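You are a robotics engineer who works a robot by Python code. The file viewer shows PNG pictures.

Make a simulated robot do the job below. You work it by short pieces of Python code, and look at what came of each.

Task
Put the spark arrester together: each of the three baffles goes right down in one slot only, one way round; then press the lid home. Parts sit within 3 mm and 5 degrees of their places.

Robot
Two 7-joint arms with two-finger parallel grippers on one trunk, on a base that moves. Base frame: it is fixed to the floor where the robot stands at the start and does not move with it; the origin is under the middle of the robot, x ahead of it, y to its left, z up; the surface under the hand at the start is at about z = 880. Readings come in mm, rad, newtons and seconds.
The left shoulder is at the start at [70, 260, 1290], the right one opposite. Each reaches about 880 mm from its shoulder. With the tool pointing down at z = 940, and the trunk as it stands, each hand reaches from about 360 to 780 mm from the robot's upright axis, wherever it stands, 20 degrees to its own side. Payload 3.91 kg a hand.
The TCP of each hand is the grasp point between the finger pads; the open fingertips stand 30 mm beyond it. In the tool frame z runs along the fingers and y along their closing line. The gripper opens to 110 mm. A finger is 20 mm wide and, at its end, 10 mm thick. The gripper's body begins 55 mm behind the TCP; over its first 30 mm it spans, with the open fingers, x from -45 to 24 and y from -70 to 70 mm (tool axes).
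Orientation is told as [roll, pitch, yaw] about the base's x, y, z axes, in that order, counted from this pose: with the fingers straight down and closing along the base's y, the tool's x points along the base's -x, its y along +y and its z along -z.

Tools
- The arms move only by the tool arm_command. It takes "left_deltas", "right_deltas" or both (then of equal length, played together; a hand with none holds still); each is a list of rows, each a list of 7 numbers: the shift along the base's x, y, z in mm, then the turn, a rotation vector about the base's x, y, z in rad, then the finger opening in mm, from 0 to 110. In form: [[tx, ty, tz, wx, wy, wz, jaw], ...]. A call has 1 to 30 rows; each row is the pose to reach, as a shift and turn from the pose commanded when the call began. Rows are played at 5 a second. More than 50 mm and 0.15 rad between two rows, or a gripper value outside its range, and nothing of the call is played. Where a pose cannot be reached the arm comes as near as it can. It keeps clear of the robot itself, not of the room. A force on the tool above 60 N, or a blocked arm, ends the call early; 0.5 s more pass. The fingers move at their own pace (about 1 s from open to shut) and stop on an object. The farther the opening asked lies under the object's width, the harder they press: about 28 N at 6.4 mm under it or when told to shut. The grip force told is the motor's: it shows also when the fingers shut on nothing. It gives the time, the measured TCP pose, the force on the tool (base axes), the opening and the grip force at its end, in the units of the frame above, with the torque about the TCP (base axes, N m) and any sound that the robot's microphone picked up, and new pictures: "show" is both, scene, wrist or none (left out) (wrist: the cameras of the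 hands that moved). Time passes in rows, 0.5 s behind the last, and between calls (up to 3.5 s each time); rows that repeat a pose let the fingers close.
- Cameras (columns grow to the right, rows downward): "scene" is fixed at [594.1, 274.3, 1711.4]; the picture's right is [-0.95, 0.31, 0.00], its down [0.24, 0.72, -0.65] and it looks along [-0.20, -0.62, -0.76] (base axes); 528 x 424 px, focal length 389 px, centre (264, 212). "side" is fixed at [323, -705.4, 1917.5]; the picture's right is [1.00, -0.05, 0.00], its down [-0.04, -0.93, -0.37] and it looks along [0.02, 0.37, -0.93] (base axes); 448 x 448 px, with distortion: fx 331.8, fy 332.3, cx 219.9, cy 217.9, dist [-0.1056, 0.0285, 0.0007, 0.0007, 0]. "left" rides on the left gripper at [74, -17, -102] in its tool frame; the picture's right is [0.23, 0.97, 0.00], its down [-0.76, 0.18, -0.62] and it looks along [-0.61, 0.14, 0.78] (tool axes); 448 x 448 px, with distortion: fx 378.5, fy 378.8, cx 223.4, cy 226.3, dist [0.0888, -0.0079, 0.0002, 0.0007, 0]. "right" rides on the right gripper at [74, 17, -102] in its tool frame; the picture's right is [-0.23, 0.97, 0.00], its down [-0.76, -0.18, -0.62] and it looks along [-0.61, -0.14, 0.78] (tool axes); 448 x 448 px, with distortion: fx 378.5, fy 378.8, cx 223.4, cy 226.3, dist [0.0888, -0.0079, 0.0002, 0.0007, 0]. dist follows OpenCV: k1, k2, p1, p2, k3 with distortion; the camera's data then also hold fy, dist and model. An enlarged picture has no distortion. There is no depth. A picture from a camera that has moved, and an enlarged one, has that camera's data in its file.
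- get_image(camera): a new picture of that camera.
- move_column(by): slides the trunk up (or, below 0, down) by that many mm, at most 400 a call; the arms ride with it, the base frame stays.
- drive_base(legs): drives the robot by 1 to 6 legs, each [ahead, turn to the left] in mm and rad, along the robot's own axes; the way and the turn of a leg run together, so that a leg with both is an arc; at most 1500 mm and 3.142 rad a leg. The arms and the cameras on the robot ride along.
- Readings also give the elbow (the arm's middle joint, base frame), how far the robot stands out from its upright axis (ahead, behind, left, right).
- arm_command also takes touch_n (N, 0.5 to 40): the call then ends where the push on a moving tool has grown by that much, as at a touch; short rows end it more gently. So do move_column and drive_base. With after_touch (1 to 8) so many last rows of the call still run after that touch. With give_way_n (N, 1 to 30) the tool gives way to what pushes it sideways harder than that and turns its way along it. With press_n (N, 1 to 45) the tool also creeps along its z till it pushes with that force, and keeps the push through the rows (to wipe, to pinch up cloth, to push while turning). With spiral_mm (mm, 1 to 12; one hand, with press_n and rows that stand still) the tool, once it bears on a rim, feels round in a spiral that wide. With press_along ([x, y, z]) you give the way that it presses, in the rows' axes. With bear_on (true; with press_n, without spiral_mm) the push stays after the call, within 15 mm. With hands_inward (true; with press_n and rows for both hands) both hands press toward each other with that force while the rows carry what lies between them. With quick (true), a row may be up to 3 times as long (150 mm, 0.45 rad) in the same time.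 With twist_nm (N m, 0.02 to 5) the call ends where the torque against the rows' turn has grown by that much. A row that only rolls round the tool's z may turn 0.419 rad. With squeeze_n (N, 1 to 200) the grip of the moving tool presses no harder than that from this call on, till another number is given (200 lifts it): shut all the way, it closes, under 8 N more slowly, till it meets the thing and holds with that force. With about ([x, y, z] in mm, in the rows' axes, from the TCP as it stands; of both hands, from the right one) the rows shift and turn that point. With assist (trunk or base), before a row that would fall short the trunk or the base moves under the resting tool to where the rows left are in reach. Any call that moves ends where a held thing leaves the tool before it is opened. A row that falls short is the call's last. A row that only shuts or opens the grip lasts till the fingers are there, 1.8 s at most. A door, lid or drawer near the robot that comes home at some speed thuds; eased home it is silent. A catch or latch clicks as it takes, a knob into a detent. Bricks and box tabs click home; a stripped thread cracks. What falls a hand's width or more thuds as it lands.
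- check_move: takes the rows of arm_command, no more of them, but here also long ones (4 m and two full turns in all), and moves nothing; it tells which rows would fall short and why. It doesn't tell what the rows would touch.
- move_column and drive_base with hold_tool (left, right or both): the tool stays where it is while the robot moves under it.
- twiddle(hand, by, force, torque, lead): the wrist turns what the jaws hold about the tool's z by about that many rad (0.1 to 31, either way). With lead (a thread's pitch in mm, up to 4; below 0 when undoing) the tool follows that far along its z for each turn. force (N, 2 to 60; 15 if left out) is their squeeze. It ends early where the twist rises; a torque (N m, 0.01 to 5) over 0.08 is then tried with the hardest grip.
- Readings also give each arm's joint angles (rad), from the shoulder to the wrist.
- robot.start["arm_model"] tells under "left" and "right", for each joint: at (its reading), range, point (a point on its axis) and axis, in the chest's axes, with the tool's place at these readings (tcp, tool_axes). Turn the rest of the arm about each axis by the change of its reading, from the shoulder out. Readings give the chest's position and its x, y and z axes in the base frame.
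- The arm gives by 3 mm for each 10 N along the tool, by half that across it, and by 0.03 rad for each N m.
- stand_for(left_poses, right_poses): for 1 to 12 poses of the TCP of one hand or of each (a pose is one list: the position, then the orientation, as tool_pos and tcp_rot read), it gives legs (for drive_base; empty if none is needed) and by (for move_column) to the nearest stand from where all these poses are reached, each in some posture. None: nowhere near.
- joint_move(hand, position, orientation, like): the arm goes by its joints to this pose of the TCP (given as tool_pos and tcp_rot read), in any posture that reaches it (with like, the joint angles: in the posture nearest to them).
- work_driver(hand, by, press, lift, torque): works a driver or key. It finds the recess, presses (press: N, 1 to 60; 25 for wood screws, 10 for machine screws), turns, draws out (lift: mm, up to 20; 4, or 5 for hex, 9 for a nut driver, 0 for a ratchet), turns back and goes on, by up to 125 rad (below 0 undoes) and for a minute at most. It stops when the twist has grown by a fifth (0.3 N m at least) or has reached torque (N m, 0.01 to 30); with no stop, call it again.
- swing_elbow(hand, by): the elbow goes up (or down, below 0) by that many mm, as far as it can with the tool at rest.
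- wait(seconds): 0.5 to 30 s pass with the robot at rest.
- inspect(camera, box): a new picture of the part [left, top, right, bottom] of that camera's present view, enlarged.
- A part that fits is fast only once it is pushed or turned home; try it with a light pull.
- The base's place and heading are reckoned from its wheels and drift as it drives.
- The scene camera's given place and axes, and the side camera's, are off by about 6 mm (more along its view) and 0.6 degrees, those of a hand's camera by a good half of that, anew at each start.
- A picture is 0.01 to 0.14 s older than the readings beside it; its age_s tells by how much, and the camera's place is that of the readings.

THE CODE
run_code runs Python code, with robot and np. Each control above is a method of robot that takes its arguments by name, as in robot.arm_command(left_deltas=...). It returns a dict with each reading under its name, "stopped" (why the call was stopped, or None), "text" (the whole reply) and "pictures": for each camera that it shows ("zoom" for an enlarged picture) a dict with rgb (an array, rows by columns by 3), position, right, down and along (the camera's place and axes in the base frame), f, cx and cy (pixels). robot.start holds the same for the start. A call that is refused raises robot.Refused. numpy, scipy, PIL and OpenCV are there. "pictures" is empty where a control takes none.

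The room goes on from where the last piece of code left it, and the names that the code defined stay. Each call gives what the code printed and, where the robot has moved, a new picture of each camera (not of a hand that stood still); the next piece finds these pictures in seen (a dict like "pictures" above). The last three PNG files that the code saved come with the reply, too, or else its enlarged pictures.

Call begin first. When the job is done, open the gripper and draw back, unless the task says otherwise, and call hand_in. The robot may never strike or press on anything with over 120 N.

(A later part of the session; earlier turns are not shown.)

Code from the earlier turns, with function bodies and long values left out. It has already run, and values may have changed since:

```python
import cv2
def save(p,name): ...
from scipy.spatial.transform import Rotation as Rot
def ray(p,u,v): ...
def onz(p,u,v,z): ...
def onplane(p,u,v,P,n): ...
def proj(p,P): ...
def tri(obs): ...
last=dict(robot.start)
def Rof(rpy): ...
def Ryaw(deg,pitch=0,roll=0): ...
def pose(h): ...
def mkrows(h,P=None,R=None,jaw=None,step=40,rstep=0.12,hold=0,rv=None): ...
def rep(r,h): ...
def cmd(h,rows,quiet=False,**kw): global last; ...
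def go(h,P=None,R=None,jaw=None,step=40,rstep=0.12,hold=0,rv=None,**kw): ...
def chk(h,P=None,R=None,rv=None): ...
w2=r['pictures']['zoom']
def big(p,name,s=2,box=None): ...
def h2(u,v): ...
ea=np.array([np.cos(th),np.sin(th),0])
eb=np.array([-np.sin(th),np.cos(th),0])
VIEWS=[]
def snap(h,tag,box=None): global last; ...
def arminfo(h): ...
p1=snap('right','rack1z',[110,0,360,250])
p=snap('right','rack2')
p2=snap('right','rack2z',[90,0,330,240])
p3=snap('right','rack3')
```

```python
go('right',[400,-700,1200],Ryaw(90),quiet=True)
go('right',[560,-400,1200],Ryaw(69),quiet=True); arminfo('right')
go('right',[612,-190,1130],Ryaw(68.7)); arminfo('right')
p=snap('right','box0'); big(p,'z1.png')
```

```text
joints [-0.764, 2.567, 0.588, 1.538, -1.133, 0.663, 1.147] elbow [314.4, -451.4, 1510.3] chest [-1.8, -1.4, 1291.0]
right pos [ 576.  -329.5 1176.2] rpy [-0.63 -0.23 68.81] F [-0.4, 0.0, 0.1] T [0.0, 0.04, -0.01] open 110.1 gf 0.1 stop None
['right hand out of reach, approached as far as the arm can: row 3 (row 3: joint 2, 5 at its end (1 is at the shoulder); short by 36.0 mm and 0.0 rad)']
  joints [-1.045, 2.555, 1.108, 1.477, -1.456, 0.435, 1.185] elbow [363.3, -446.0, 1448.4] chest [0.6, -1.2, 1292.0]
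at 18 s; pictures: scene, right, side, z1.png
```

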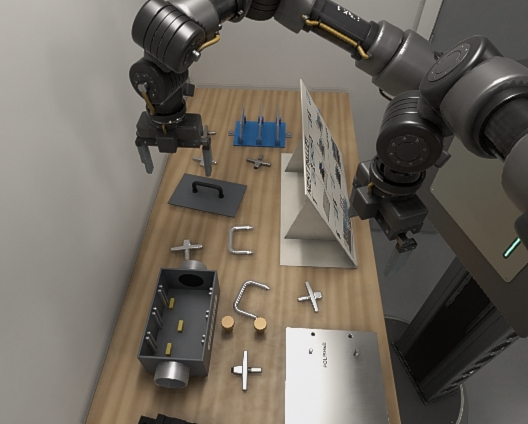

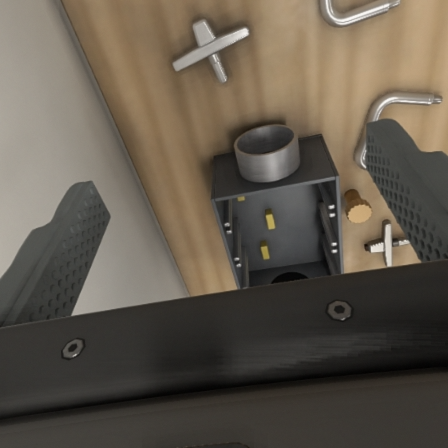

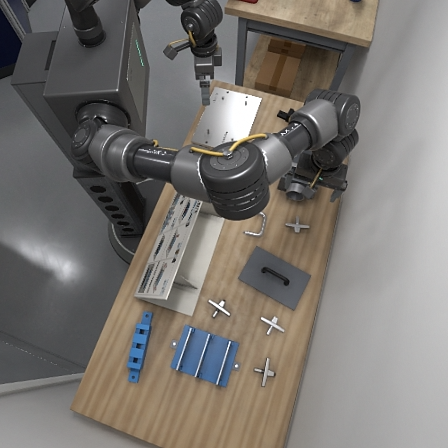

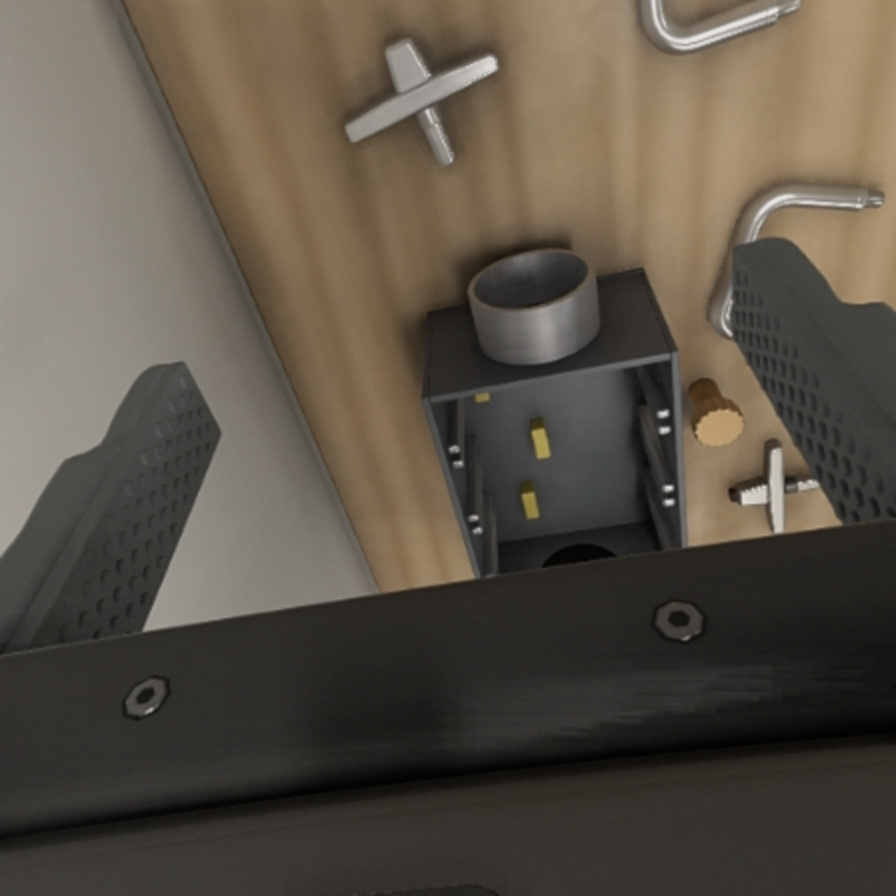

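```python
print(last['text'])
for P,y in [([612,-190,1130],68.7),([643,-124,1100],158.7),([660,-75,950],158.7),([643,-124,1100],-21.3)]:
    print('---',P,y); chk('right',P,Ryaw(y))
def pz(P,y): return [*P,0,0,float(np.radians(y))]
r=robot.stand_for(right_poses=[pz([227,-694,960],68.7),pz([328,-734,960],68.7),pz([624,-172,950],158.7),pz([662,-76,950],158.7),pz([662,-76,1080],158.7),pz([507,-502,930],60)]); print(r['text'])
```

```text
t: 18.5
left_tool_pos: [316.0, -13.7, 1232.7]
left_tcp_rot: [0.001, 0.001, 0.001]
left_force: [0.1, 0.4, 0.2]
left_ft_torque: [-0.01, -0.01, 0.03]
left_opening: 110.2
left_gripper_force: 0.0
left_joint angles: [2.278, 0.003, -1.527, 2.108, -1.194, 0.614, -2.47]
left_elbow: [357.7, 232.8, 1537.7]
right_tool_pos: [576.0, -329.5, 1176.2]
right_tcp_rot: [-0.011, -0.004, 1.201]
right_force: [-0.4, 0.0, 0.1]
right_ft_torque: [0.0, 0.04, -0.01]
right_opening: 110.1
right_gripper_force: 0.1
right_joint angles: [-1.045, 2.555, 1.108, 1.477, -1.456, 0.435, 1.185]
right_elbow: [363.3, -446.0, 1448.4]
right hand out of reach, approached as far as the arm can: row 3 (row 3: joint 2, 5 at its end (1 is at the shoulder); short by 36.0 mm and 0.0 rad)
right joints allow a turn about the tool's z of: [1.745, -4.189]
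trunk travel left (down, up): [-800.0, 140.0]
robot x, y, heading: [-0.4, -0.2, -0.002]
stands out: [646.0, 284.0, 323.0, 529.0]
chest position: [0.6, -1.2, 1292.0]
chest axes: [[1.0, -0.0002, -0.0002], [0.0002, 1.0, 0.0002], [0.0002, -0.0002, 1.0]]
--- [612, -190, 1130] 68.7
right hand would fall short: row 1, 2, 3, 4 (row 1: joint 2, 5 at its end (1 is at the shoulder); short by 30.0 mm and 0.017 rad; another posture of the arm reaches the last pose; with assist the robot looks for a place from which the rows are in reach)
--- [643, -124, 1100] 158.7
right hand would fall short: row 1, 2, 3, 4, 5, 6, 7, 8, 9, 10, 11 (row 1: joint 2, 5 at its end (1 is at the shoulder); short by 15.0 mm and 0.087 rad; another posture of the arm reaches the last pose; with assist the robot looks for a place from which the rows are in reach)
--- [660, -75, 950] 158.7
right hand would fall short: row 1, 2, 3, 4, 5, 6, 7, 8, 9, 10, 11 (row 1: joint 2, 5 at its end (1 is at the shoulder); short by 22.0 mm and 0.087 rad; another posture of the arm reaches the last pose; with assist the robot looks for a place from which the rows are in reach)
--- [643, -124, 1100] -21.3
right hand would fall short: row 1, 2, 3, 4, 5, 6, 7, 8, 9, 10, 11 (row 1: joint 2, 5 at its end (1 is at the shoulder); short by 15.0 mm and 0.087 rad; another posture of the arm reaches the last pose; with assist the robot looks for a place from which the rows are in reach)
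legs: [[75.0, 0.0]]
by: 0.0
at 18 s; pictures: scene, side
```

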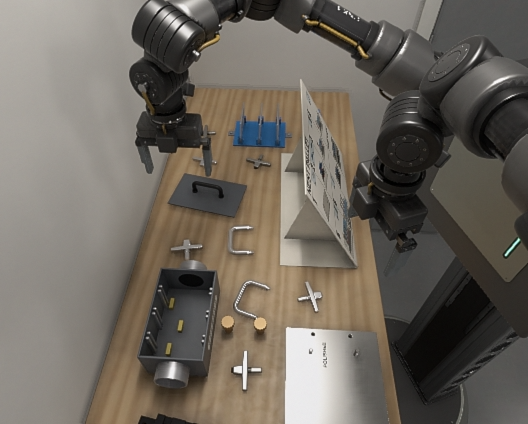

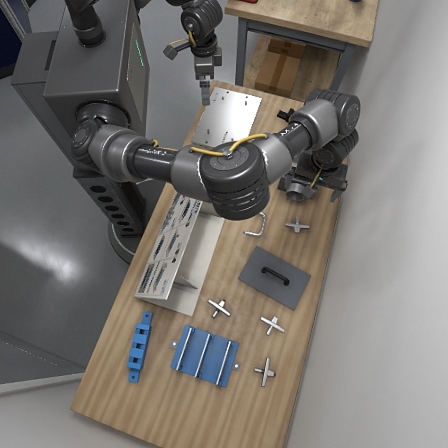

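```python
from scipy.optimize import least_squares
AM=robot.start['arm_model']
def fk(h,q,chest=(0,0,1290),hd=0):
    m=AM[h]; T=np.eye(4); pts=[]
    for i in range(7):
        a=np.array(m['axis'][i]); a/=np.linalg.norm(a); p=np.array(m['point'][i])
        pts.append(T[:3,:3]@p+T[:3,3])
        Ri=Rot.from_rotvec(a*(q[i]-m['at'][i])).as_matrix()
        Ti=np.eye(4);Ti[:3,:3]=Ri;Ti[:3,3]=p-Ri@p; T=T@Ti
    Rb=Rot.from_euler('z',hd).as_matrix(); c=np.array(chest,float)
    P=Rb@(T[:3,:3]@np.array(m['tcp'])+T[:3,3])+c
    R=Rb@T[:3,:3]@np.array(m['tool_axes']).T
    return P,R,[Rb@x+c for x in pts]
print(fk('right',last['right_joint angles'])[0],fk('right',last['right_joint angles'])[2][3])
def ik(h,P,R,q0,chest=(0,0,1290),hd=0,wm=3.0):
    lo,hi=np.array(AM[h]['range']).T
    def f(q):
        p,r,_=fk(h,q,chest,hd)
        mg=np.minimum(q-lo,hi-q)
        return np.r_[(p-P),300*Rot.from_matrix(r@R.T).as_rotvec(),wm*np.maximum(0,0.5-mg)**2]
    s=least_squares(f,np.clip(q0,lo+1e-3,hi-1e-3),bounds=(lo,hi),max_nfev=60)
    q=s.x; return q,np.linalg.norm(s.fun[:6]),np.minimum(q-lo,hi-q).min()
rng=np.random.default_rng(0)
def ikall(h,P,R,n=14,**kw):
    lo,hi=np.array(AM[h]['range']).T; out=[]
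    for i in range(n):
        q,e,m=ik(h,np.array(P,float),R,rng.uniform(lo,hi),**kw)
        if e<1 and not any(np.abs(q-o[0]).max()<0.4 for o in out): out.append((q,e,m))
    return out
import time; t=time.time()
for P,y in [([227,-694,960],68.7),([328,-734,960],68.7),([662,-76,950],158.7),([662,-76,950],-21.3),([643,-124,1090],158.7)]:
    print('---',P,y)
    for q,e,m in ikall('right',P,Ryaw(y)): print(q,round(m,2),fk('right',q)[2][3])
print(time.time()-t)
```

```text
[ 575.84 -328.06 1174.69] [ 362.67 -446.12 1444.13]
--- [227, -694, 960] 68.7
[2.51 0.95 2.22 1.79 0.08 0.27 0.75] 0.35 [ 201.95 -583.04 1439.37]
[-0.65  2.2  -0.93  1.79  0.1   0.27  0.76] 0.37 [ 206.78 -581.21 1438.89]
[1.84 0.7  1.96 1.73 0.99 0.12 1.1 ] 0.48 [ 335.69 -524.33 1349.89]
[ 0.86  1.82 -1.36  1.72 -1.07  0.09  0.31] 0.4 [  26.97 -634.29 1336.01]
[ 0.18  1.91 -1.    1.75 -0.72  0.19  0.44] 0.66 [  68.77 -625.84 1391.09]
--- [328, -734, 960] 68.7
[2.03 0.78 2.28 1.42 0.56 0.45 1.19] 0.29 [ 304.4  -543.53 1383.37]
[1.72 0.66 1.99 1.31 1.1  0.24 1.5 ] 0.37 [ 348.9  -515.59 1320.45]
[-0.79  2.12 -0.52  1.45 -0.2   0.5   0.76] 0.37 [ 220.   -590.04 1402.31]
[ 1.91  1.5  -2.22  1.26 -1.28  0.12  0.13] 0.18 [ 122.91 -635.81 1289.01]
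--- [662, -76, 950] 158.7
[ 1.58 -0.18 -2.27  0.6  -1.13  0.57 -0.29] 0.22 [ 437.65 -167.36 1271.98]
[ 1.48 -0.31  2.16  0.23  1.31  0.57  1.91] 0.09 [ 435.21 -170.06 1238.95]
[ 1.06 -0.33 -0.35  0.55  1.18 -1.74  2.8 ] 0.07 [ 393.52 -126.43 1143.21]
[ 1.21 -0.16 -0.18  0.33 -1.29 -1.45 -1.27] 0.17 [ 429.76 -196.15 1187.34]
--- [662, -76, 950] -21.3
[ 1.54 -0.2  -2.2   0.5  -1.21  0.52  2.75] 0.2 [ 435.11 -159.99 1262.3 ]
[ 0.89 -0.23 -0.32  0.94  0.38 -1.87  0.38] 0.14 [ 373.7  -164.99 1083.18]
[ 1.18 -0.16 -0.11  0.37 -1.28 -1.52  1.85] 0.18 [ 426.88 -195.82 1177.94]
--- [643, -124, 1090] 158.7
[ 1.93  0.03 -2.24  1.09 -1.13  0.61 -0.13] 0.32 [ 431.37 -248.2  1405.58]
19.5902259349823
at 18 s; pictures: none, as the robot has not moved
```

```python
import numpy.linalg as la
AX={h:np.array(AM[h]['axis'])/la.norm(AM[h]['axis'],axis=1)[:,None] for h in AM}
PT={h:np.array(AM[h]['point']) for h in AM}
def rod(a,t):
    K=np.array([[0,-a[2],a[1]],[a[2],0,-a[0]],[-a[1],a[0],0]]); return np.eye(3)+np.sin(t)*K+(1-np.cos(t))*K@K
def fk(h,q,chest=(0,0,1290),hd=0,jac=False):
    m=AM[h]; Rm=rod([0,0,1],hd); t=np.array(chest,float); pts=[];axs=[]
    for i in range(7):
        p=PT[h][i]; pts.append(Rm@p+t); axs.append(Rm@AX[h][i])
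        Ri=rod(AX[h][i],q[i]-m['at'][i]); t=t+Rm@(p-Ri@p); Rm=Rm@Ri
    P=Rm@np.array(m['tcp'])+t; R=Rm@np.array(m['tool_axes']).T
    if jac: return P,R,np.array([np.r_[np.cross(a,P-p),300*a] for a,p in zip(axs,pts)]).T
    return P,R,pts
def ik(h,P,R,q0,chest=(0,0,1290),hd=0,wm=3.0):
    lo,hi=np.array(AM[h]['range']).T
    def f(q):
        p,r,_=fk(h,q,chest,hd); mg=np.minimum(q-lo,hi-q)
        return np.r_[(p-P),300*Rot.from_matrix(r@R.T).as_rotvec(),wm*np.maximum(0,0.6-mg)**2]
    def J(q):
        _,_,j=fk(h,q,chest,hd,True); mg=np.minimum(q-lo,hi-q); s=np.where(q-lo<hi-q,1,-1)
        return np.vstack([j,np.diag(-2*wm*np.maximum(0,0.6-mg)*s)])
    s=least_squares(f,np.clip(q0,lo+1e-3,hi-1e-3),J,bounds=(lo,hi),max_nfev=80)
    q=s.x; return q,la.norm(s.fun[:6]),np.minimum(q-lo,hi-q).min()
ridge=np.linspace([206.6,-593.3,1149],[206.6+0.363*410,-593.3+0.932*410,1149],20)
def clear(pts):
    S=np.vstack([np.linspace(pts[1],pts[3],12),np.linspace(pts[3],pts[5],12)])
    return la.norm(S[:,None]-ridge[None],axis=2).min()
path=[([227,-694,960],68.7),([328,-734,960],68.7),([328,-734,1080],68.7),([430,-620,1090],90),([530,-460,1090],120),([590,-300,1090],140),([624,-172,1090],158.7),([662,-76,1090],158.7),([662,-76,950],158.7),([624,-172,950],158.7)]
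for hd in [15,30,45]:
  for ch in [(0,0,1290),(0,0,1350),(50,-20,1330)]:
    q=np.array([0.18,1.91,-1.,1.75,-0.72,0.19,0.44]); res=[]
    for P,y in path:
        q,e,m=ik('right',np.array(P,float),Ryaw(y),q,ch,np.radians(hd)); res.append((round(e),round(float(m),2),round(clear(fk('right',q,ch,np.radians(hd))[2]))))
    print(hd,ch,res)
```

```text
15 (0, 0, 1290) [(0, 0.53, 96), (0, 0.58, 159), (0, 0.46, 210), (0, 0.48, 236), (0, 0.45, 224), (0, 0.26, 213), (0, 0.01, 207), (58, 0.0, 197), (105, 0.0, 193), (39, 0.0, 192)]
15 (0, 0, 1350) [(0, 0.67, 98), (0, 0.75, 159), (0, 0.54, 217), (0, 0.58, 247), (0, 0.52, 264), (0, 0.2, 260), (0, 0.0, 252), (72, 0.0, 253), (140, 0.0, 249), (79, 0.0, 235)]
15 (50, -20, 1330) [(0, 0.62, 100), (0, 0.64, 172), (0, 0.42, 218), (0, 0.5, 231), (0, 0.46, 229), (0, 0.28, 224), (0, 0.01, 221), (61, 0.0, 218), (124, 0.0, 216), (60, 0.0, 215)]
30 (0, 0, 1290) [(0, 0.25, 89), (0, 0.43, 159), (0, 0.4, 211), (0, 0.32, 200), (0, 0.44, 210), (0, 0.46, 203), (0, 0.34, 197), (0, 0.13, 195), (5, 0.0, 183), (0, 0.1, 182)]
30 (0, 0, 1350) [(0, 0.4, 91), (0, 0.54, 165), (0, 0.29, 221), (0, 0.41, 250), (0, 0.47, 256), (0, 0.51, 248), (0, 0.29, 246), (0, 0.1, 245), (49, 0.0, 239), (11, 0.0, 237)]
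30 (50, -20, 1330) [(0, 0.26, 96), (0, 0.44, 178), (0, 0.22, 211), (0, 0.37, 211), (0, 0.38, 211), (0, 0.29, 211), (0, 0.34, 209), (0, 0.12, 209), (32, 0.0, 205), (0, 0.0, 202)]
45 (0, 0, 1290) [(18, 0.0, 75), (17, 0.0, 109), (79, 0.0, 135), (2, 0.0, 170), (0, 0.27, 193), (0, 0.41, 196), (0, 0.41, 193), (0, 0.42, 191), (0, 0.22, 182), (0, 0.51, 166)]
45 (0, 0, 1350) [(0, 0.04, 74), (3, 0.0, 125), (61, 0.0, 166), (106, 0.0, 184), (151, 0.0, 149), (191, 0.0, 150), (191, 0.0, 162), (157, 0.0, 182), (148, 0.0, 147), (166, 0.0, 123)]
45 (50, -20, 1330) [(0, 0.0, 85), (0, 0.0, 145), (59, 0.0, 172), (0, 0.0, 197), (0, 0.32, 203), (0, 0.21, 203), (0, 0.22, 203), (0, 0.4, 203), (0, 0.08, 201), (0, 0.33, 195)]
at 18 s; pictures: none, as the robot has not moved
```

```python
for hd in [0,10,20,30]:
  for ch in [(0,0,1290),(0,0,1360),(60,0,1290),(60,0,1360)]:
    q=np.array([1.58,-0.18,-2.27,0.6,-1.13,0.57,-0.29]); res=[]
    for P,y in path[::-1]:
        q,e,m=ik('right',np.array(P,float),Ryaw(y),q,ch,np.radians(hd)); res.append((round(e),round(float(m),2),round(clear(fk('right',q,ch,np.radians(hd))[2]))))
    print(hd,ch,res[::-1],q)
```

```text
0 (0, 0, 1290) [(0, 0.55, 97), (0, 0.18, 116), (38, 0.0, 176), (0, 0.01, 205), (0, 0.21, 220), (0, 0.31, 220), (0, 0.34, 219), (0, 0.25, 206), (0, 0.22, 130), (0, 0.4, 155)] [ 0.52  1.85 -1.17  1.73 -0.92  0.14  0.37]
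0 (0, 0, 1360) [(0, 0.54, 98), (0, 0.44, 134), (0, 0.0, 194), (0, 0.14, 223), (0, 0.28, 260), (0, 0.35, 261), (0, 0.37, 258), (0, 0.26, 242), (0, 0.05, 155), (0, 0.42, 184)] [ 1.09  1.71 -1.74  1.62 -0.92  0.04  0.28]
0 (60, 0, 1290) [(0, 0.61, 97), (0, 0.4, 132), (80, 0.0, 170), (26, 0.0, 194), (0, 0.18, 204), (0, 0.33, 205), (0, 0.38, 206), (0, 0.38, 203), (0, 0.4, 153), (0, 0.42, 159)] [ 0.59  1.96 -1.4   1.82 -0.76  0.14  0.33]
0 (60, 0, 1360) [(0, 0.66, 100), (0, 0.57, 145), (0, 0.51, 216), (0, 0.01, 213), (0, 0.25, 250), (0, 0.36, 252), (0, 0.4, 253), (0, 0.39, 250), (0, 0.38, 186), (0, 0.44, 198)] [-0.31  1.9  -1.05  1.74 -0.18  0.14  0.51]
10 (0, 0, 1290) [(0, 0.53, 96), (0, 0.5, 131), (90, 0.0, 153), (67, 0.0, 177), (0, 0.07, 201), (0, 0.26, 208), (0, 0.33, 209), (0, 0.32, 207), (0, 0.39, 151), (0, 0.4, 158)] [ 0.63  2.03 -1.6   1.75 -0.62  0.22  0.37]
10 (0, 0, 1360) [(0, 0.69, 98), (0, 0.8, 148), (0, 0.56, 215), (24, 0.0, 207), (0, 0.18, 247), (0, 0.31, 253), (0, 0.36, 254), (0, 0.36, 250), (0, 0.41, 182), (0, 0.44, 196)] [ 0.21  1.87 -1.55  1.67 -0.24  0.2   0.5 ]
10 (60, 0, 1290) [(127, 0.0, 53), (78, 0.0, 86), (108, 0.0, 105), (114, 0.0, 157), (0, 0.0, 182), (0, 0.25, 189), (0, 0.35, 192), (0, 0.37, 192), (0, 0.41, 156), (0, 0.4, 156)] [ 0.24  1.34 -1.45  0.03 -1.47  1.22 -0.86]
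10 (60, 0, 1360) [(0, 0.67, 99), (0, 0.77, 160), (0, 0.55, 218), (0, 0.53, 248), (0, 0.1, 233), (0, 0.3, 242), (0, 0.37, 244), (0, 0.39, 244), (0, 0.44, 199), (0, 0.44, 202)] [ 0.17  1.89 -1.75  1.72 -0.    0.17  0.49]
20 (0, 0, 1290) [(106, 0.0, 52), (55, 0.0, 87), (72, 0.0, 101), (132, 0.0, 153), (49, 0.0, 175), (0, 0.14, 192), (0, 0.27, 198), (0, 0.31, 198), (0, 0.39, 155), (0, 0.38, 156)] [-0.41  1.35 -0.67  0.03 -1.47  1.1  -0.83]
20 (0, 0, 1360) [(0, 0.57, 97), (0, 0.69, 158), (0, 0.5, 217), (0, 0.56, 247), (8, 0.0, 222), (0, 0.23, 242), (0, 0.32, 247), (0, 0.35, 247), (0, 0.44, 196), (0, 0.44, 200)] [ 0.11  1.84 -1.99  1.61  0.3   0.24  0.68]
20 (60, 0, 1290) [(0, 0.37, 96), (0, 0.46, 139), (0, 0.3, 191), (0, 0.36, 191), (91, 0.0, 158), (0, 0.1, 174), (0, 0.28, 179), (0, 0.34, 180), (0, 0.4, 154), (0, 0.37, 153)] [ 0.58  2.15 -2.2   1.74 -0.04  0.31  0.38]
20 (60, 0, 1360) [(0, 0.6, 98), (0, 0.55, 170), (0, 0.43, 222), (0, 0.47, 247), (0, 0.45, 247), (0, 0.19, 231), (0, 0.32, 235), (0, 0.37, 236), (0, 0.44, 203), (0, 0.43, 204)] [-0.31  1.74 -1.97  1.59  0.71  0.14  0.76]
30 (0, 0, 1290) [(0, 0.25, 89), (0, 0.42, 135), (0, 0.27, 207), (115, 0.0, 106), (136, 0.0, 149), (19, 0.0, 174), (0, 0.16, 185), (0, 0.26, 188), (0, 0.37, 154), (0, 0.33, 153)] [ 0.95  2.31 -2.29  1.6  -0.37  0.38  0.26]
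30 (0, 0, 1360) [(0, 0.2, 89), (0, 0.37, 122), (0, 0.4, 219), (0, 0.4, 251), (0, 0.56, 262), (0, 0.03, 224), (0, 0.24, 239), (0, 0.31, 241), (0, 0.44, 201), (0, 0.44, 202)] [ 1.37  2.36 -2.31  1.45 -0.71  0.23  0.04]
30 (60, 0, 1290) [(0, 0.15, 88), (0, 0.32, 143), (0, 0.3, 176), (0, 0.19, 176), (176, 0.0, 141), (44, 0.0, 161), (0, 0.15, 168), (0, 0.27, 170), (0, 0.37, 150), (0, 0.32, 148)] [ 1.03  2.42 -2.37  1.6  -0.39  0.37  0.14]
30 (60, 0, 1360) [(0, 0.11, 88), (0, 0.28, 128), (0, 0.33, 221), (0, 0.38, 236), (0, 0.42, 236), (11, 0.0, 217), (0, 0.22, 228), (0, 0.32, 230), (0, 0.44, 205), (0, 0.43, 205)] [ 1.36  2.45 -2.38  1.46 -0.64  0.25 -0.04]
at 18 s; pictures: none, as the robot has not moved
```

```python
go('right',[520,-380,1215],Ryaw(69),quiet=True)
go('right',[345,-530,1215],Ryaw(45)); arminfo('right')
def drive(legs,**kw):
    global last
    r=robot.drive_base(legs=legs,**kw); last=r; print('base',r['robot x, y, heading'],r['stopped']); rep(r,'right'); return r
r=drive([[0,0.87]])
```

```text
right pos [ 345.1 -533.3 1214.2] rpy [ 0.17 -0.11 44.98] F [1.0, -0.1, 0.8] T [-0.01, 0.01, -0.02] open 110.1 gf 0.0 stop None
  joints [-0.003, 2.227, -0.009, 2.049, -1.218, 0.569, 1.367] elbow [102.9, -559.4, 1518.2] chest [0.9, -0.4, 1288.5]
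base [-1.5, -2.8, 0.881] None
right pos [ 631.5  -75.2 1214.4] rpy [ 0.17 -0.06 95.4 ] F [0.0, 0.6, -0.2] T [0.0, -0.01, 0.02] open 110.1 gf 0.2 stop None
at 25 s; pictures: scene, right, left, side
```

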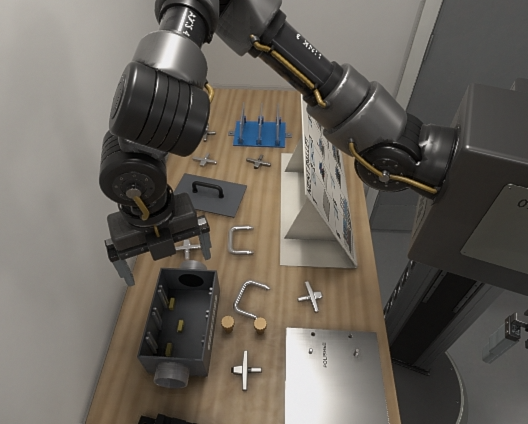

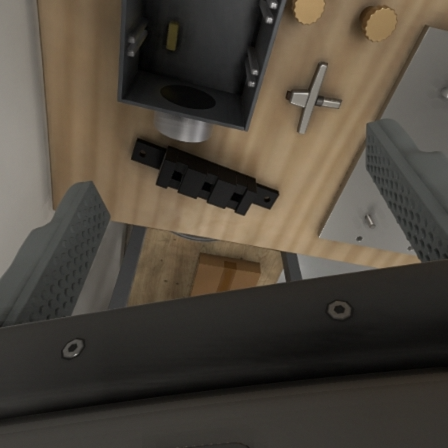

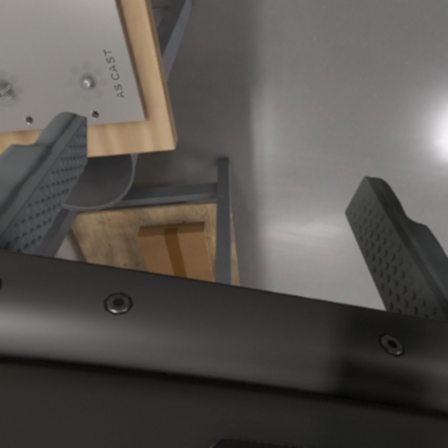

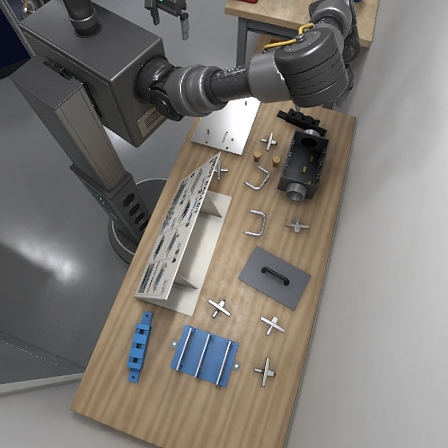

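```python
bc=np.array([643,-124,0.])
def AB(a,b,z,c=None): 
    c=bc if c is None else c
    return np.array([c[0],c[1],0])+a*ea+b*eb+np.array([0,0,z])
go('right',AB(-10,-80,1130),Ryaw(68.7)); arminfo('right')
q0=snap('right','box1'); big(q0,'z1.png')
go('right',AB(35,-20,1110),Ryaw(158.7)); arminfo('right')
q1=snap('right','box2'); big(q1,'z2.png')
go('right',AB(15,75,1130),Ryaw(248.7)); arminfo('right')
q2=snap('right','box3'); big(q2,'z3.png')
```

```text
right pos [ 602.8 -192.3 1128.9] rpy [ 0.06 -0.17 68.47] F [-0.3, -0.4, 0.0] T [-0.01, 0.0, -0.03] open 110.1 gf 0.0 stop None
  joints [0.482, 2.136, -0.668, 2.196, -1.175, 0.333, 1.632] elbow [458.5, -372.7, 1465.8] chest [0.5, 0.9, 1289.3]
right pos [ 669.4 -157.3 1109.7] rpy [ -0.17  -0.23 158.88] F [0.1, -0.1, 0.2] T [0.0, -0.02, 0.0] open 110.1 gf 0.1 stop None
  joints [0.122, 2.053, -0.419, 1.962, -1.126, 0.339, 0.012] elbow [512.4, -324.6, 1454.2] chest [0.4, 0.4, 1289.3]
right pos [ 685.9  -59.4 1129.9] rpy [  -0.06    0.17 -111.21] F [0.1, 0.2, 0.7] T [0.0, 0.01, -0.01] open 110.1 gf 0.1 stop None
  joints [-0.298, 2.238, -0.096, 1.906, -0.923, 0.454, -1.332] elbow [539.1, -226.9, 1503.7] chest [1.0, -1.3, 1289.3]
at 33 s; pictures: scene, right, side, z1.png, z2.png, z3.png
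```

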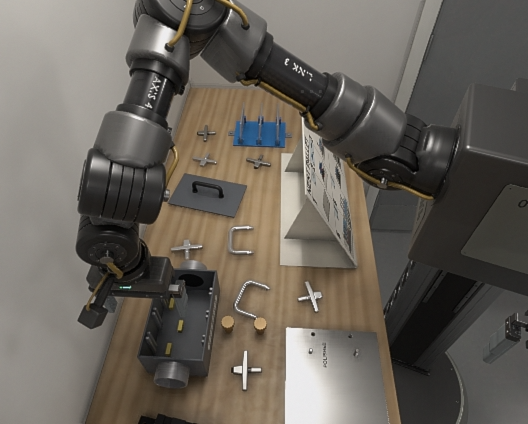

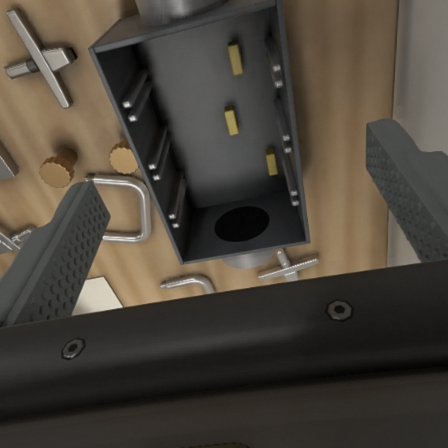

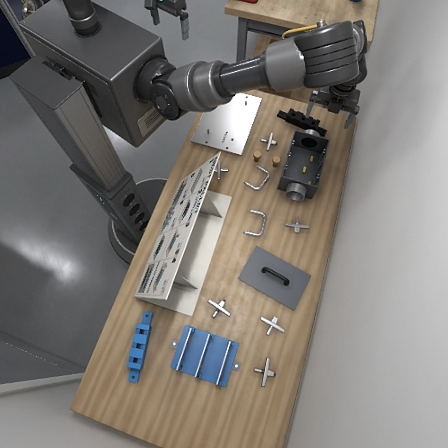

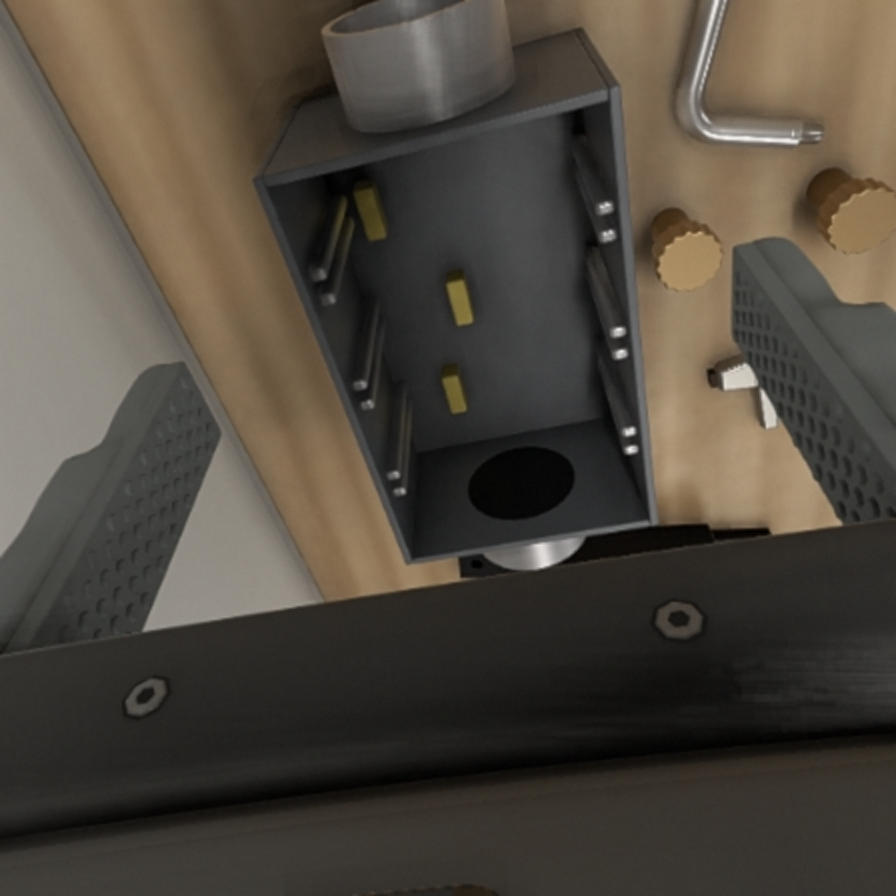

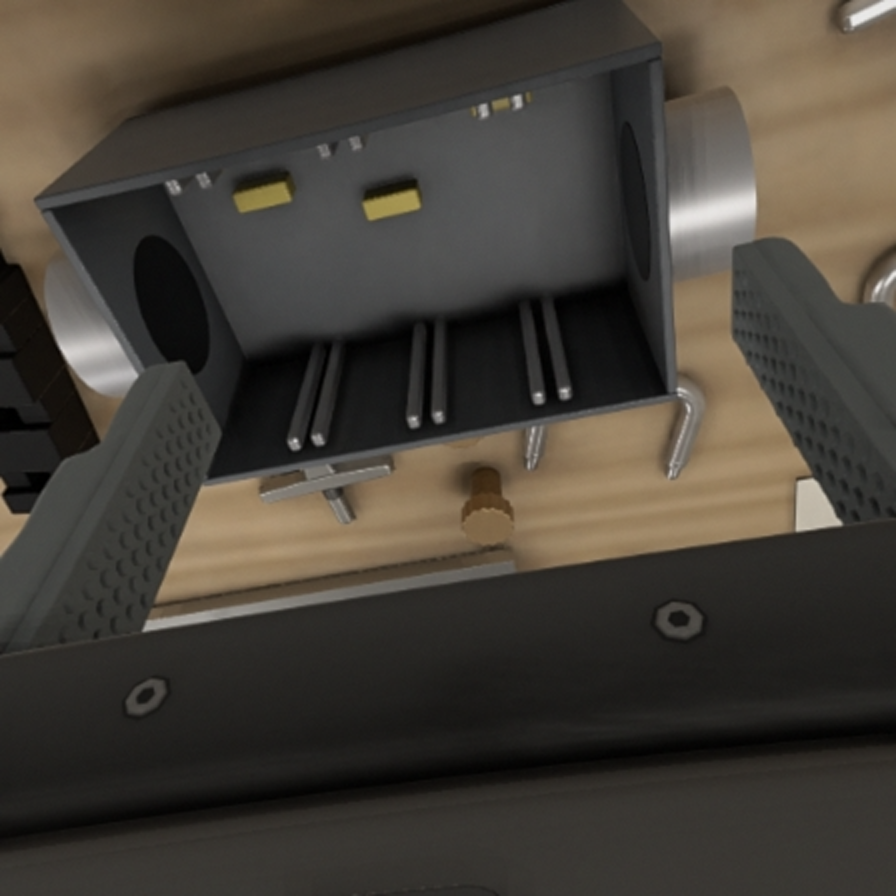

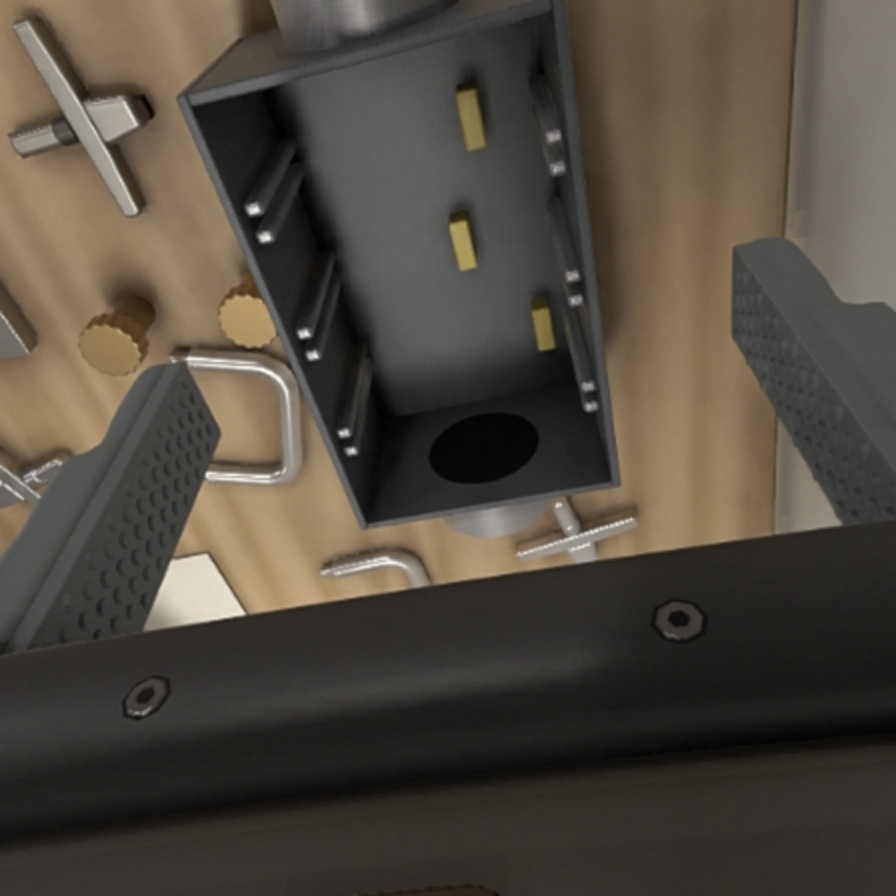

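```python
GP=['gp%d'%i for i in range(6)]; GM=['gm%d'%i for i in range(6)]
OBS=[(w2,dict(Am=(101.5,289.5),Ap=(826.5,290.5),Bm=(94.5,572.5),Bp=(759.5,574),Cm=(89.5,842.5),Cp=(697,844.5))),
(p1,dict(Cm=(82,262),Cp=(264,746),Bm=(394,182),Bp=(514,698),Am=(689,106),Ap=(745,653),bolt=(77,419),rpm=(25,155),bb=(761,586))),
(p2,dict(Cp=(111,434),Cm=(682,305),Bp=(214,680),Bm=(724,581),Ap=(288,855),Am=(752,774),bolt=(362,57),rpp=(116,184),rpm=(657,45),bb=(228,742))),
(p3,dict(Cm=(436,93),Cp=(257,417),Bm=(626,221),Bp=(416,490),Ap=(535,546),bolt=(256,118),rpp=(225,281),bb=(506,483))),
(q0,dict(cpm=(254,180),cmm=(620,87),cmp=(657,524),cpp=(408,563),k1=(371,212),k2=(460,302),k3=(455,394),
  **dict(zip(GP,[(318,274),(328,298),(360,385),(368,404),(394,475),(400,490)])),**dict(zip(GM,[(604,207),(608,235),(617,331),(620,353),(628,431),(631,449)])))),
(q1,dict(cpp=(36,200),cpm=(661,44),cmm=(676,397),k2=(393,204),k3=(264,196),
  **dict(zip(GP,[(517,101),(483,110),(356,143),(324,150),(205,180),(173,187)])),**dict(zip(GM,[(565,393),(539,398),(438,416),(414,422),(319,439),(295,443)])))),
(q2,dict(cmp=(178,97),cmm=(363,528),cpm=(619,486),k1=(544,329),k2=(463,244),k3=(471,119),
  **dict(zip(GP,[(591,404),(588,388),(575,298),(572,276),(558,167),(554,137)])),**dict(zip(GM,[(351,450),(345,433),(313,354),(305,333),(265,236),(254,209)]))))]
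def cal(p,c=None):
    c=CAL if c is None else c
    M=np.array([p['right'],p['down'],p['along']]).T
    M2=M@Rot.from_rotvec(np.array(c[3:6])).as_matrix()
    o=dict(p); o['position']=np.array(p['position'])+M@np.array(c[:3]); o['right'],o['down'],o['along']=M2.T; return o
names=sorted({n for _,d in OBS for n in d})
X0=np.array([tri([(p,*h2(*d[n])) for p,d in OBS if n in d])[0] for n in names])
def res(x):
    X=x[6:].reshape(-1,3); out=[x[:3]/4*0.5,x[3:6]/0.008*0.5]
    for p,d in OBS:
        pc=cal(p,x[:6]); uv=proj(pc,X[[names.index(n) for n in d]])
        out.append(((uv-np.array([h2(*d[n]) for n in d]))*378/p['f']).ravel())
    return np.concatenate(out)
print('before',np.std(res(np.r_[np.zeros(6),X0.ravel()])))
s=least_squares(res,np.r_[np.zeros(6),X0.ravel()],x_scale=np.r_[1,1,1,.003,.003,.003,np.ones(X0.size)])
CAL=s.x[:6]; XX=dict(zip(names,s.x[6:].reshape(-1,3))); print('after',np.std(s.fun),np.abs(s.fun).max(),CAL[:3],np.degrees(CAL[3:]))
cov=la.inv(s.jac.T@s.jac)*0.4**2; print('sd',np.sqrt(np.diag(cov))[:3],np.degrees(np.sqrt(np.diag(cov))[3:6]))
for n in names: print(n,XX[n])
```

```text
before 1.229859061469916
after 0.5140066657984236 1.9370023398003677 [-0.1  -4.35 -2.64] [ 0.06 -0.15 -0.59]
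sd [0.32 1.94 2.47] [0.07 0.06 0.09]
Am [ 205.68 -747.38  961.54]
Ap [ 246.1  -640.36  961.5 ]
Bm [ 254.82 -765.71  961.99]
Bp [ 294.86 -659.08  961.86]
Cm [ 310.74 -786.71  961.69]
Cp [ 350.64 -680.24  962.17]
bb [ 243.5  -602.85  881.35]
bolt [ 368.79 -747.94  882.61]
cmm [ 550.71 -179.71  969.7 ]
cmp [619.42   1.75 971.21]
cpm [ 665.36 -223.21  970.35]
cpp [733.75 -40.75 969.4 ]
gm0 [ 571.32 -144.45  961.9 ]
gm1 [ 575.01 -134.84  962.38]
gm2 [589.58 -96.33 961.79]
gm3 [593.14 -86.84 962.4 ]
gm4 [607.54 -48.39 962.02]
gm5 [611.14 -38.7  962.07]
gp0 [ 673.35 -182.5   961.15]
gp1 [ 676.76 -173.    962.18]
gp2 [ 691.17 -134.19  961.45]
gp3 [ 694.78 -124.76  961.91]
gp4 [709.04 -86.44 962.12]
gp5 [712.76 -76.77 962.42]
k1 [ 661.18 -173.3   897.6 ]
k2 [ 652.32 -114.49  897.31]
k3 [684.14 -71.68 897.45]
rpm [ 334.99 -802.36  881.38]
rpp [ 379.03 -685.42  884.73]
at 33 s; pictures: none, as the robot has not moved
```

```python
th=np.radians(-20.55); ea=np.array([np.cos(th),np.sin(th),0]); eb=np.array([-np.sin(th),np.cos(th),0])
bc=np.mean([XX[n] for n in GP+GM],0); bc[2]=0
BOXM={n:np.array([(XX[n]-bc)@ea,(XX[n]-bc)@eb,XX[n][2]]) for n in GP+GM+['k1','k2','k3','cmm','cmp','cpm','cpp']}
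for n,v in BOXM.items(): print(n,v)
rc=np.mean([XX[n] for n in ['Am','Ap','Bm','Bp','Cm','Cp']],0); rc[2]=0
RACKM={n:np.array([(XX[n]-rc)@ea,(XX[n]-rc)@eb,XX[n][2]]) for n in ['Am','Ap','Bm','Bp','Cm','Cp','bolt','rpm','rpp','bb']}
for n,v in RACKM.items(): print(n,v)
go('right',[650,-110,1200],Ryaw(180),quiet=True)
go('right',[628,-110,1215],Ryaw(119),jaw=30); arminfo('right')
r=drive([[0,-0.88]])
go('right',[330,-700,1200],Ryaw(69.45),quiet=True)
go('right',AB(0,-40,1100,rc),Ryaw(69.45)); arminfo('right')
p=snap('right','rackA'); big(p,'z1.png')
```

```text
gp0 [ 54.47 -56.37 961.15]
gp1 [ 54.33 -46.27 962.18]
gp2 [ 54.2   -4.88 961.45]
gp3 [ 54.27   5.23 961.91]
gp4 [ 54.17  46.11 962.12]
gp5 [ 54.26  56.47 962.42]
gm0 [-54.43 -56.55 961.9 ]
gm1 [-54.34 -46.26 962.38]
gm2 [-54.21  -5.09 961.79]
gm3 [-54.22   5.05 962.4 ]
gm4 [-54.23  46.11 962.02]
gm5 [-54.26  56.45 962.07]
k1 [ 39.85 -52.02 897.6 ]
k2 [ 10.91  -0.07 897.31]
k3 [ 25.68  51.19 897.45]
cmm [-61.35 -96.8  969.7 ]
cmp [-60.7   97.23 971.21]
cpm [ 61.28 -97.29 970.35]
cpp [ 61.27  97.56 969.4 ]
Am [-54.93 -57.05 961.54]
Ap [-54.65  57.35 961.5 ]
Bm [ -2.48 -56.96 961.99]
Bp [ -2.43  56.94 961.86]
Cm [ 57.25 -57.   961.69]
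Cp [ 57.24  56.71 962.17]
bolt [ 98.    -0.31 882.61]
rpm [ 85.45 -63.14 881.38]
rpp [ 85.64  61.82 884.73]
bb [-70.25  91.57 881.35]
right pos [ 629.9 -111.1 1214.7] rpy [ -0.06  -0.17 118.89] F [-0.5, 0.1, -0.8] T [-0.04, -0.01, 0.0] open 30.2 gf 0.0 stop None
  joints [0.126, 2.244, -0.178, 2.063, -1.199, 0.572, 0.871] elbow [474.9, -303.2, 1523.2] chest [0.9, 0.0, 1289.5]
base [-0.3, 0.9, -0.002] None
right pos [ 314.3 -557.5 1214.8] rpy [-0.06 -0.46 68.24] F [-0.9, -0.4, 1.3] T [0.0, -0.01, 0.0] open 30.2 gf 0.1 stop None
right pos [ 264.7 -750.1 1101.4] rpy [ 0.11 -0.06 69.5 ] F [0.6, -0.3, 0.4] T [0.0, 0.01, 0.02] open 30.2 gf 0.1 stop None
  joints [0.093, 2.032, -0.642, 1.491, -1.07, 0.499, 0.23] elbow [79.5, -607.6, 1444.2] chest [0.7, -0.2, 1289.5]
at 45 s; pictures: scene, right, left, side, z1.png
```

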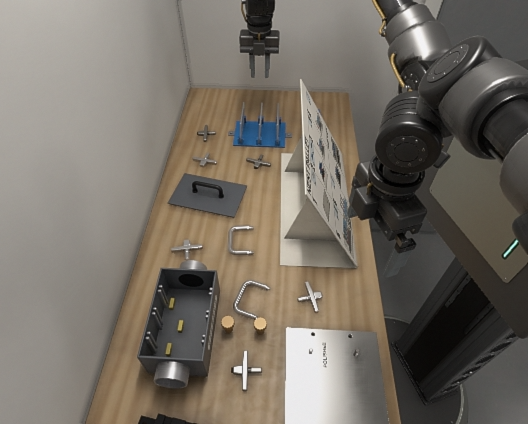

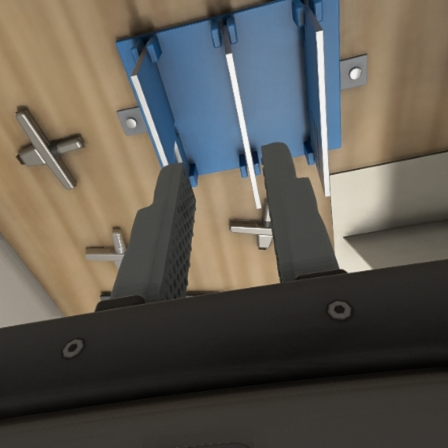

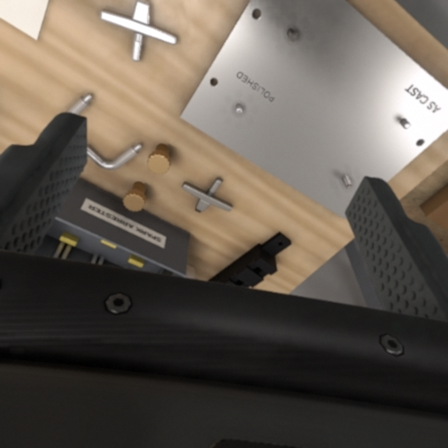

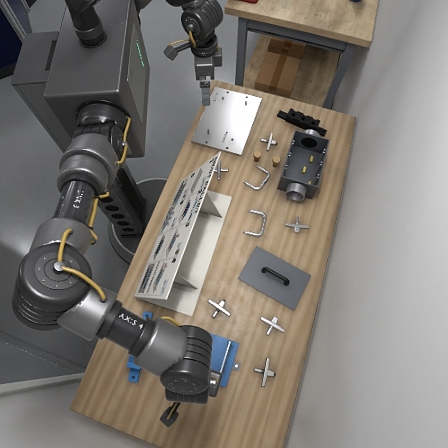

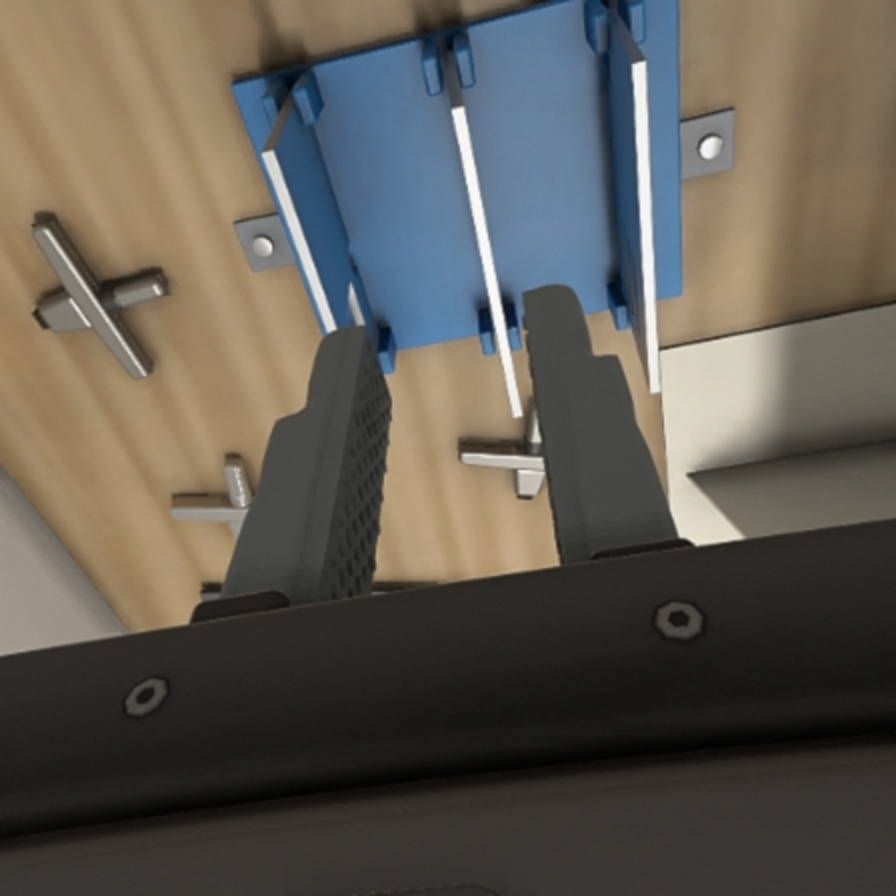

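```python
def W(m,fr):
    c,s_=np.cos(fr[2]),np.sin(fr[2]); m=np.array(m,float)
    return np.stack([fr[0]+c*m[...,0]-s_*m[...,1],fr[1]+s_*m[...,0]+c*m[...,1],m[...,2]+(fr[3] if len(fr)>3 else 0)],-1)
def Winv(P,fr):
    c,s_=np.cos(fr[2]),np.sin(fr[2]); d=np.array(P,float)-[fr[0],fr[1],0]
    return np.array([c*d[0]+s_*d[1],-s_*d[0]+c*d[1],d[2]])
def locate(model,obs,fr0,freez=False):
    def f(fr):
        return np.concatenate([((proj(cal(p),W([model[n] for n in d],fr))-np.array([h2(*d[n]) for n in d]))*378/p['f']).ravel() for p,d in obs])
    s=least_squares(f,np.r_[fr0[:3],0] if freez else np.array(fr0[:3]),x_scale=[1,1,.01,1][:4 if freez else 3])
    print('frame',s.x[:2],round(np.degrees(s.x[2]),2),s.x[3:],'rms',np.std(s.fun).round(2),'max',np.abs(s.fun).max().round(2)); return s.x
d=dict(Cm=(267,152),Bm=(458,108),Bp=(517,416),Am=(639,63),Ap=(656,392),bolt=(262,245),rpm=(233,80))
locate(RACKM,[(p,d)],[rc[0],rc[1],th],True)
FR=locate(RACKM,[(p,d)],[rc[0],rc[1],th]); print(rc)
def T2W(p,t): return p['tcp']+np.atleast_2d(t)@p['R'].T
for pp in (p,cal(p)):
    print((proj(pp,T2W(p,[[10,-15.1,30],[-10,-15.1,30],[10,15.1,30],[10,-55,30],[-10,-55,30],[10,55,30],[-10,55,30]]))*2+.5).round(0).tolist())
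# posts of the rack, from the earlier views
rf=[rc[0],rc[1],th]
for o in [[(p1,358,135),(p3,563,147)],[(p1,463,583),(p3,398,388)],[(p1,146,188),(p2,690,207)],[(p1,290,618),(p1,290,618)]][:2]:
    X,e=tri([(cal(a),*h2(u,v)) for a,u,v in o]); print(Winv(X,rf),e)
for nm,(u,v) in dict(B1=(358,135),B2=(414,120),B3=(465,583),B4=(510,572),A1=(635,63),A2=(695,45),A3=(692,535),C1=(148,187),C3=(292,618)).items():
    print(nm,Winv(onz(cal(p1),*h2(u,v),906),rf))
```

```text
frame [ 275.25 -714.93] -21.21 [-1.24] rms 0.56 max 1.34
frame [ 275.04 -715.23] -21.2 [] rms 0.66 max 1.24
[ 277.14 -713.25    0.  ]
[[364.0, 318.0], [392.0, 401.0], [517.0, 285.0], [172.0, 358.0], [215.0, 435.0], [740.0, 235.0], [739.0, 332.0]]
[[369.0, 342.0], [396.0, 422.0], [520.0, 312.0], [181.0, 379.0], [221.0, 454.0], [739.0, 267.0], [737.0, 360.0]]
[  7.42 -52.57 901.8 ] [0.45, 0.45]
[  8.57  57.59 904.69] [0.15, 0.15]
B1 [  7.06 -53.91 906.  ]
B2 [ -5.18 -53.94 906.  ]
B3 [  7.95  57.15 906.  ]
B4 [ -4.1   56.71 906.  ]
A1 [-51.93 -53.66 906.  ]
A2 [-64.28 -54.04 906.  ]
A3 [-51.21  57.09 906.  ]
C1 [ 54.12 -54.61 906.  ]
C3 [ 55.01  56.73 906.  ]
at 45 s; pictures: none, as the robot has not moved
```

```python
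p4=p; d4=dict(d)
a=cv2.cvtColor(np.asarray(robot.start['pictures']['left']['rgb']).astype(np.uint8),cv2.COLOR_RGB2GRAY); b=cv2.cvtColor(np.asarray(seen['left']['rgb']).astype(np.uint8),cv2.COLOR_RGB2GRAY)
pts=np.float32([[213,81],[255,13],[159,157],[136,195],[418,142]]).reshape(-1,1,2)
n_,st,_=cv2.calcOpticalFlowPyrLK(a,b,pts,None)
for u,v in zip(pts[:,0],n_[:,0]): print(v-u,onz(seen['left'],*v,885)-onz(robot.start['pictures']['left'],*u,885))
def Rt(yaw,tx=0,ty=0): return Ryaw(yaw)@Rot.from_euler('xy',[tx,ty],degrees=True).as_matrix()
go('right',AB(10,-90,1200,rc),Rt(69.45),jaw=110); arminfo('right')
p5=snap('right','rack5',[120,0,370,250]); big(p5,'z1.png')
go('right',AB(10,25,1090,rc),Rt(69.45,0,22)); arminfo('right')
p6=snap('right','rack6'); big(p6,'z2.png')
go('right',AB(60,-50,1080,rc),Rt(69.45,-18,0)); arminfo('right')
p7=snap('right','rack7'); big(p7,'z3.png')
```

```text
[0.83 0.25] [-1.28 -3.17  0.  ]
[0.48 0.43] [-0.93 -3.09  0.  ]
[0.23 0.7 ] [-0.67 -4.43  0.  ]
[0.21 0.82] [-0.45 -4.87  0.  ]
[ 1.05 -0.08] [-0.08 -3.16  0.  ]
right pos [ 253.9 -800.1 1200.6] rpy [-0.06  0.17 69.39] F [0.4, -0.1, 0.7] T [-0.01, -0.01, -0.03] open 110.0 gf 0.2 stop None
  joints [-0.099, 2.18, -0.616, 1.176, -1.121, 0.827, -0.009] elbow [111.3, -583.9, 1487.9] chest [0.5, -0.7, 1289.5]
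right pos [ 293.3 -691.2 1090.9] rpy [-0.29 21.94 69.67] F [-0.4, -0.2, -0.7] T [0.02, -0.01, 0.02] open 110.0 gf 0.1 stop None
  joints [-0.182, 2.108, -0.353, 1.894, -1.14, 0.044, 0.696] elbow [129.1, -592.5, 1464.5] chest [0.4, -0.3, 1289.2]
right pos [ 315.5 -781.  1079.7] rpy [18.16  0.   69.33] F [-0.5, 0.5, -0.4] T [0.0, 0.0, -0.02] open 110.0 gf 0.2 stop None
  joints [-0.99, 2.192, -0.255, 0.866, -1.037, 1.108, 0.073] elbow [261.9, -572.7, 1381.1] chest [-2.0, 0.5, 1289.6]
at 49 s; pictures: scene, right, side, z1.png, z2.png, z3.png
```

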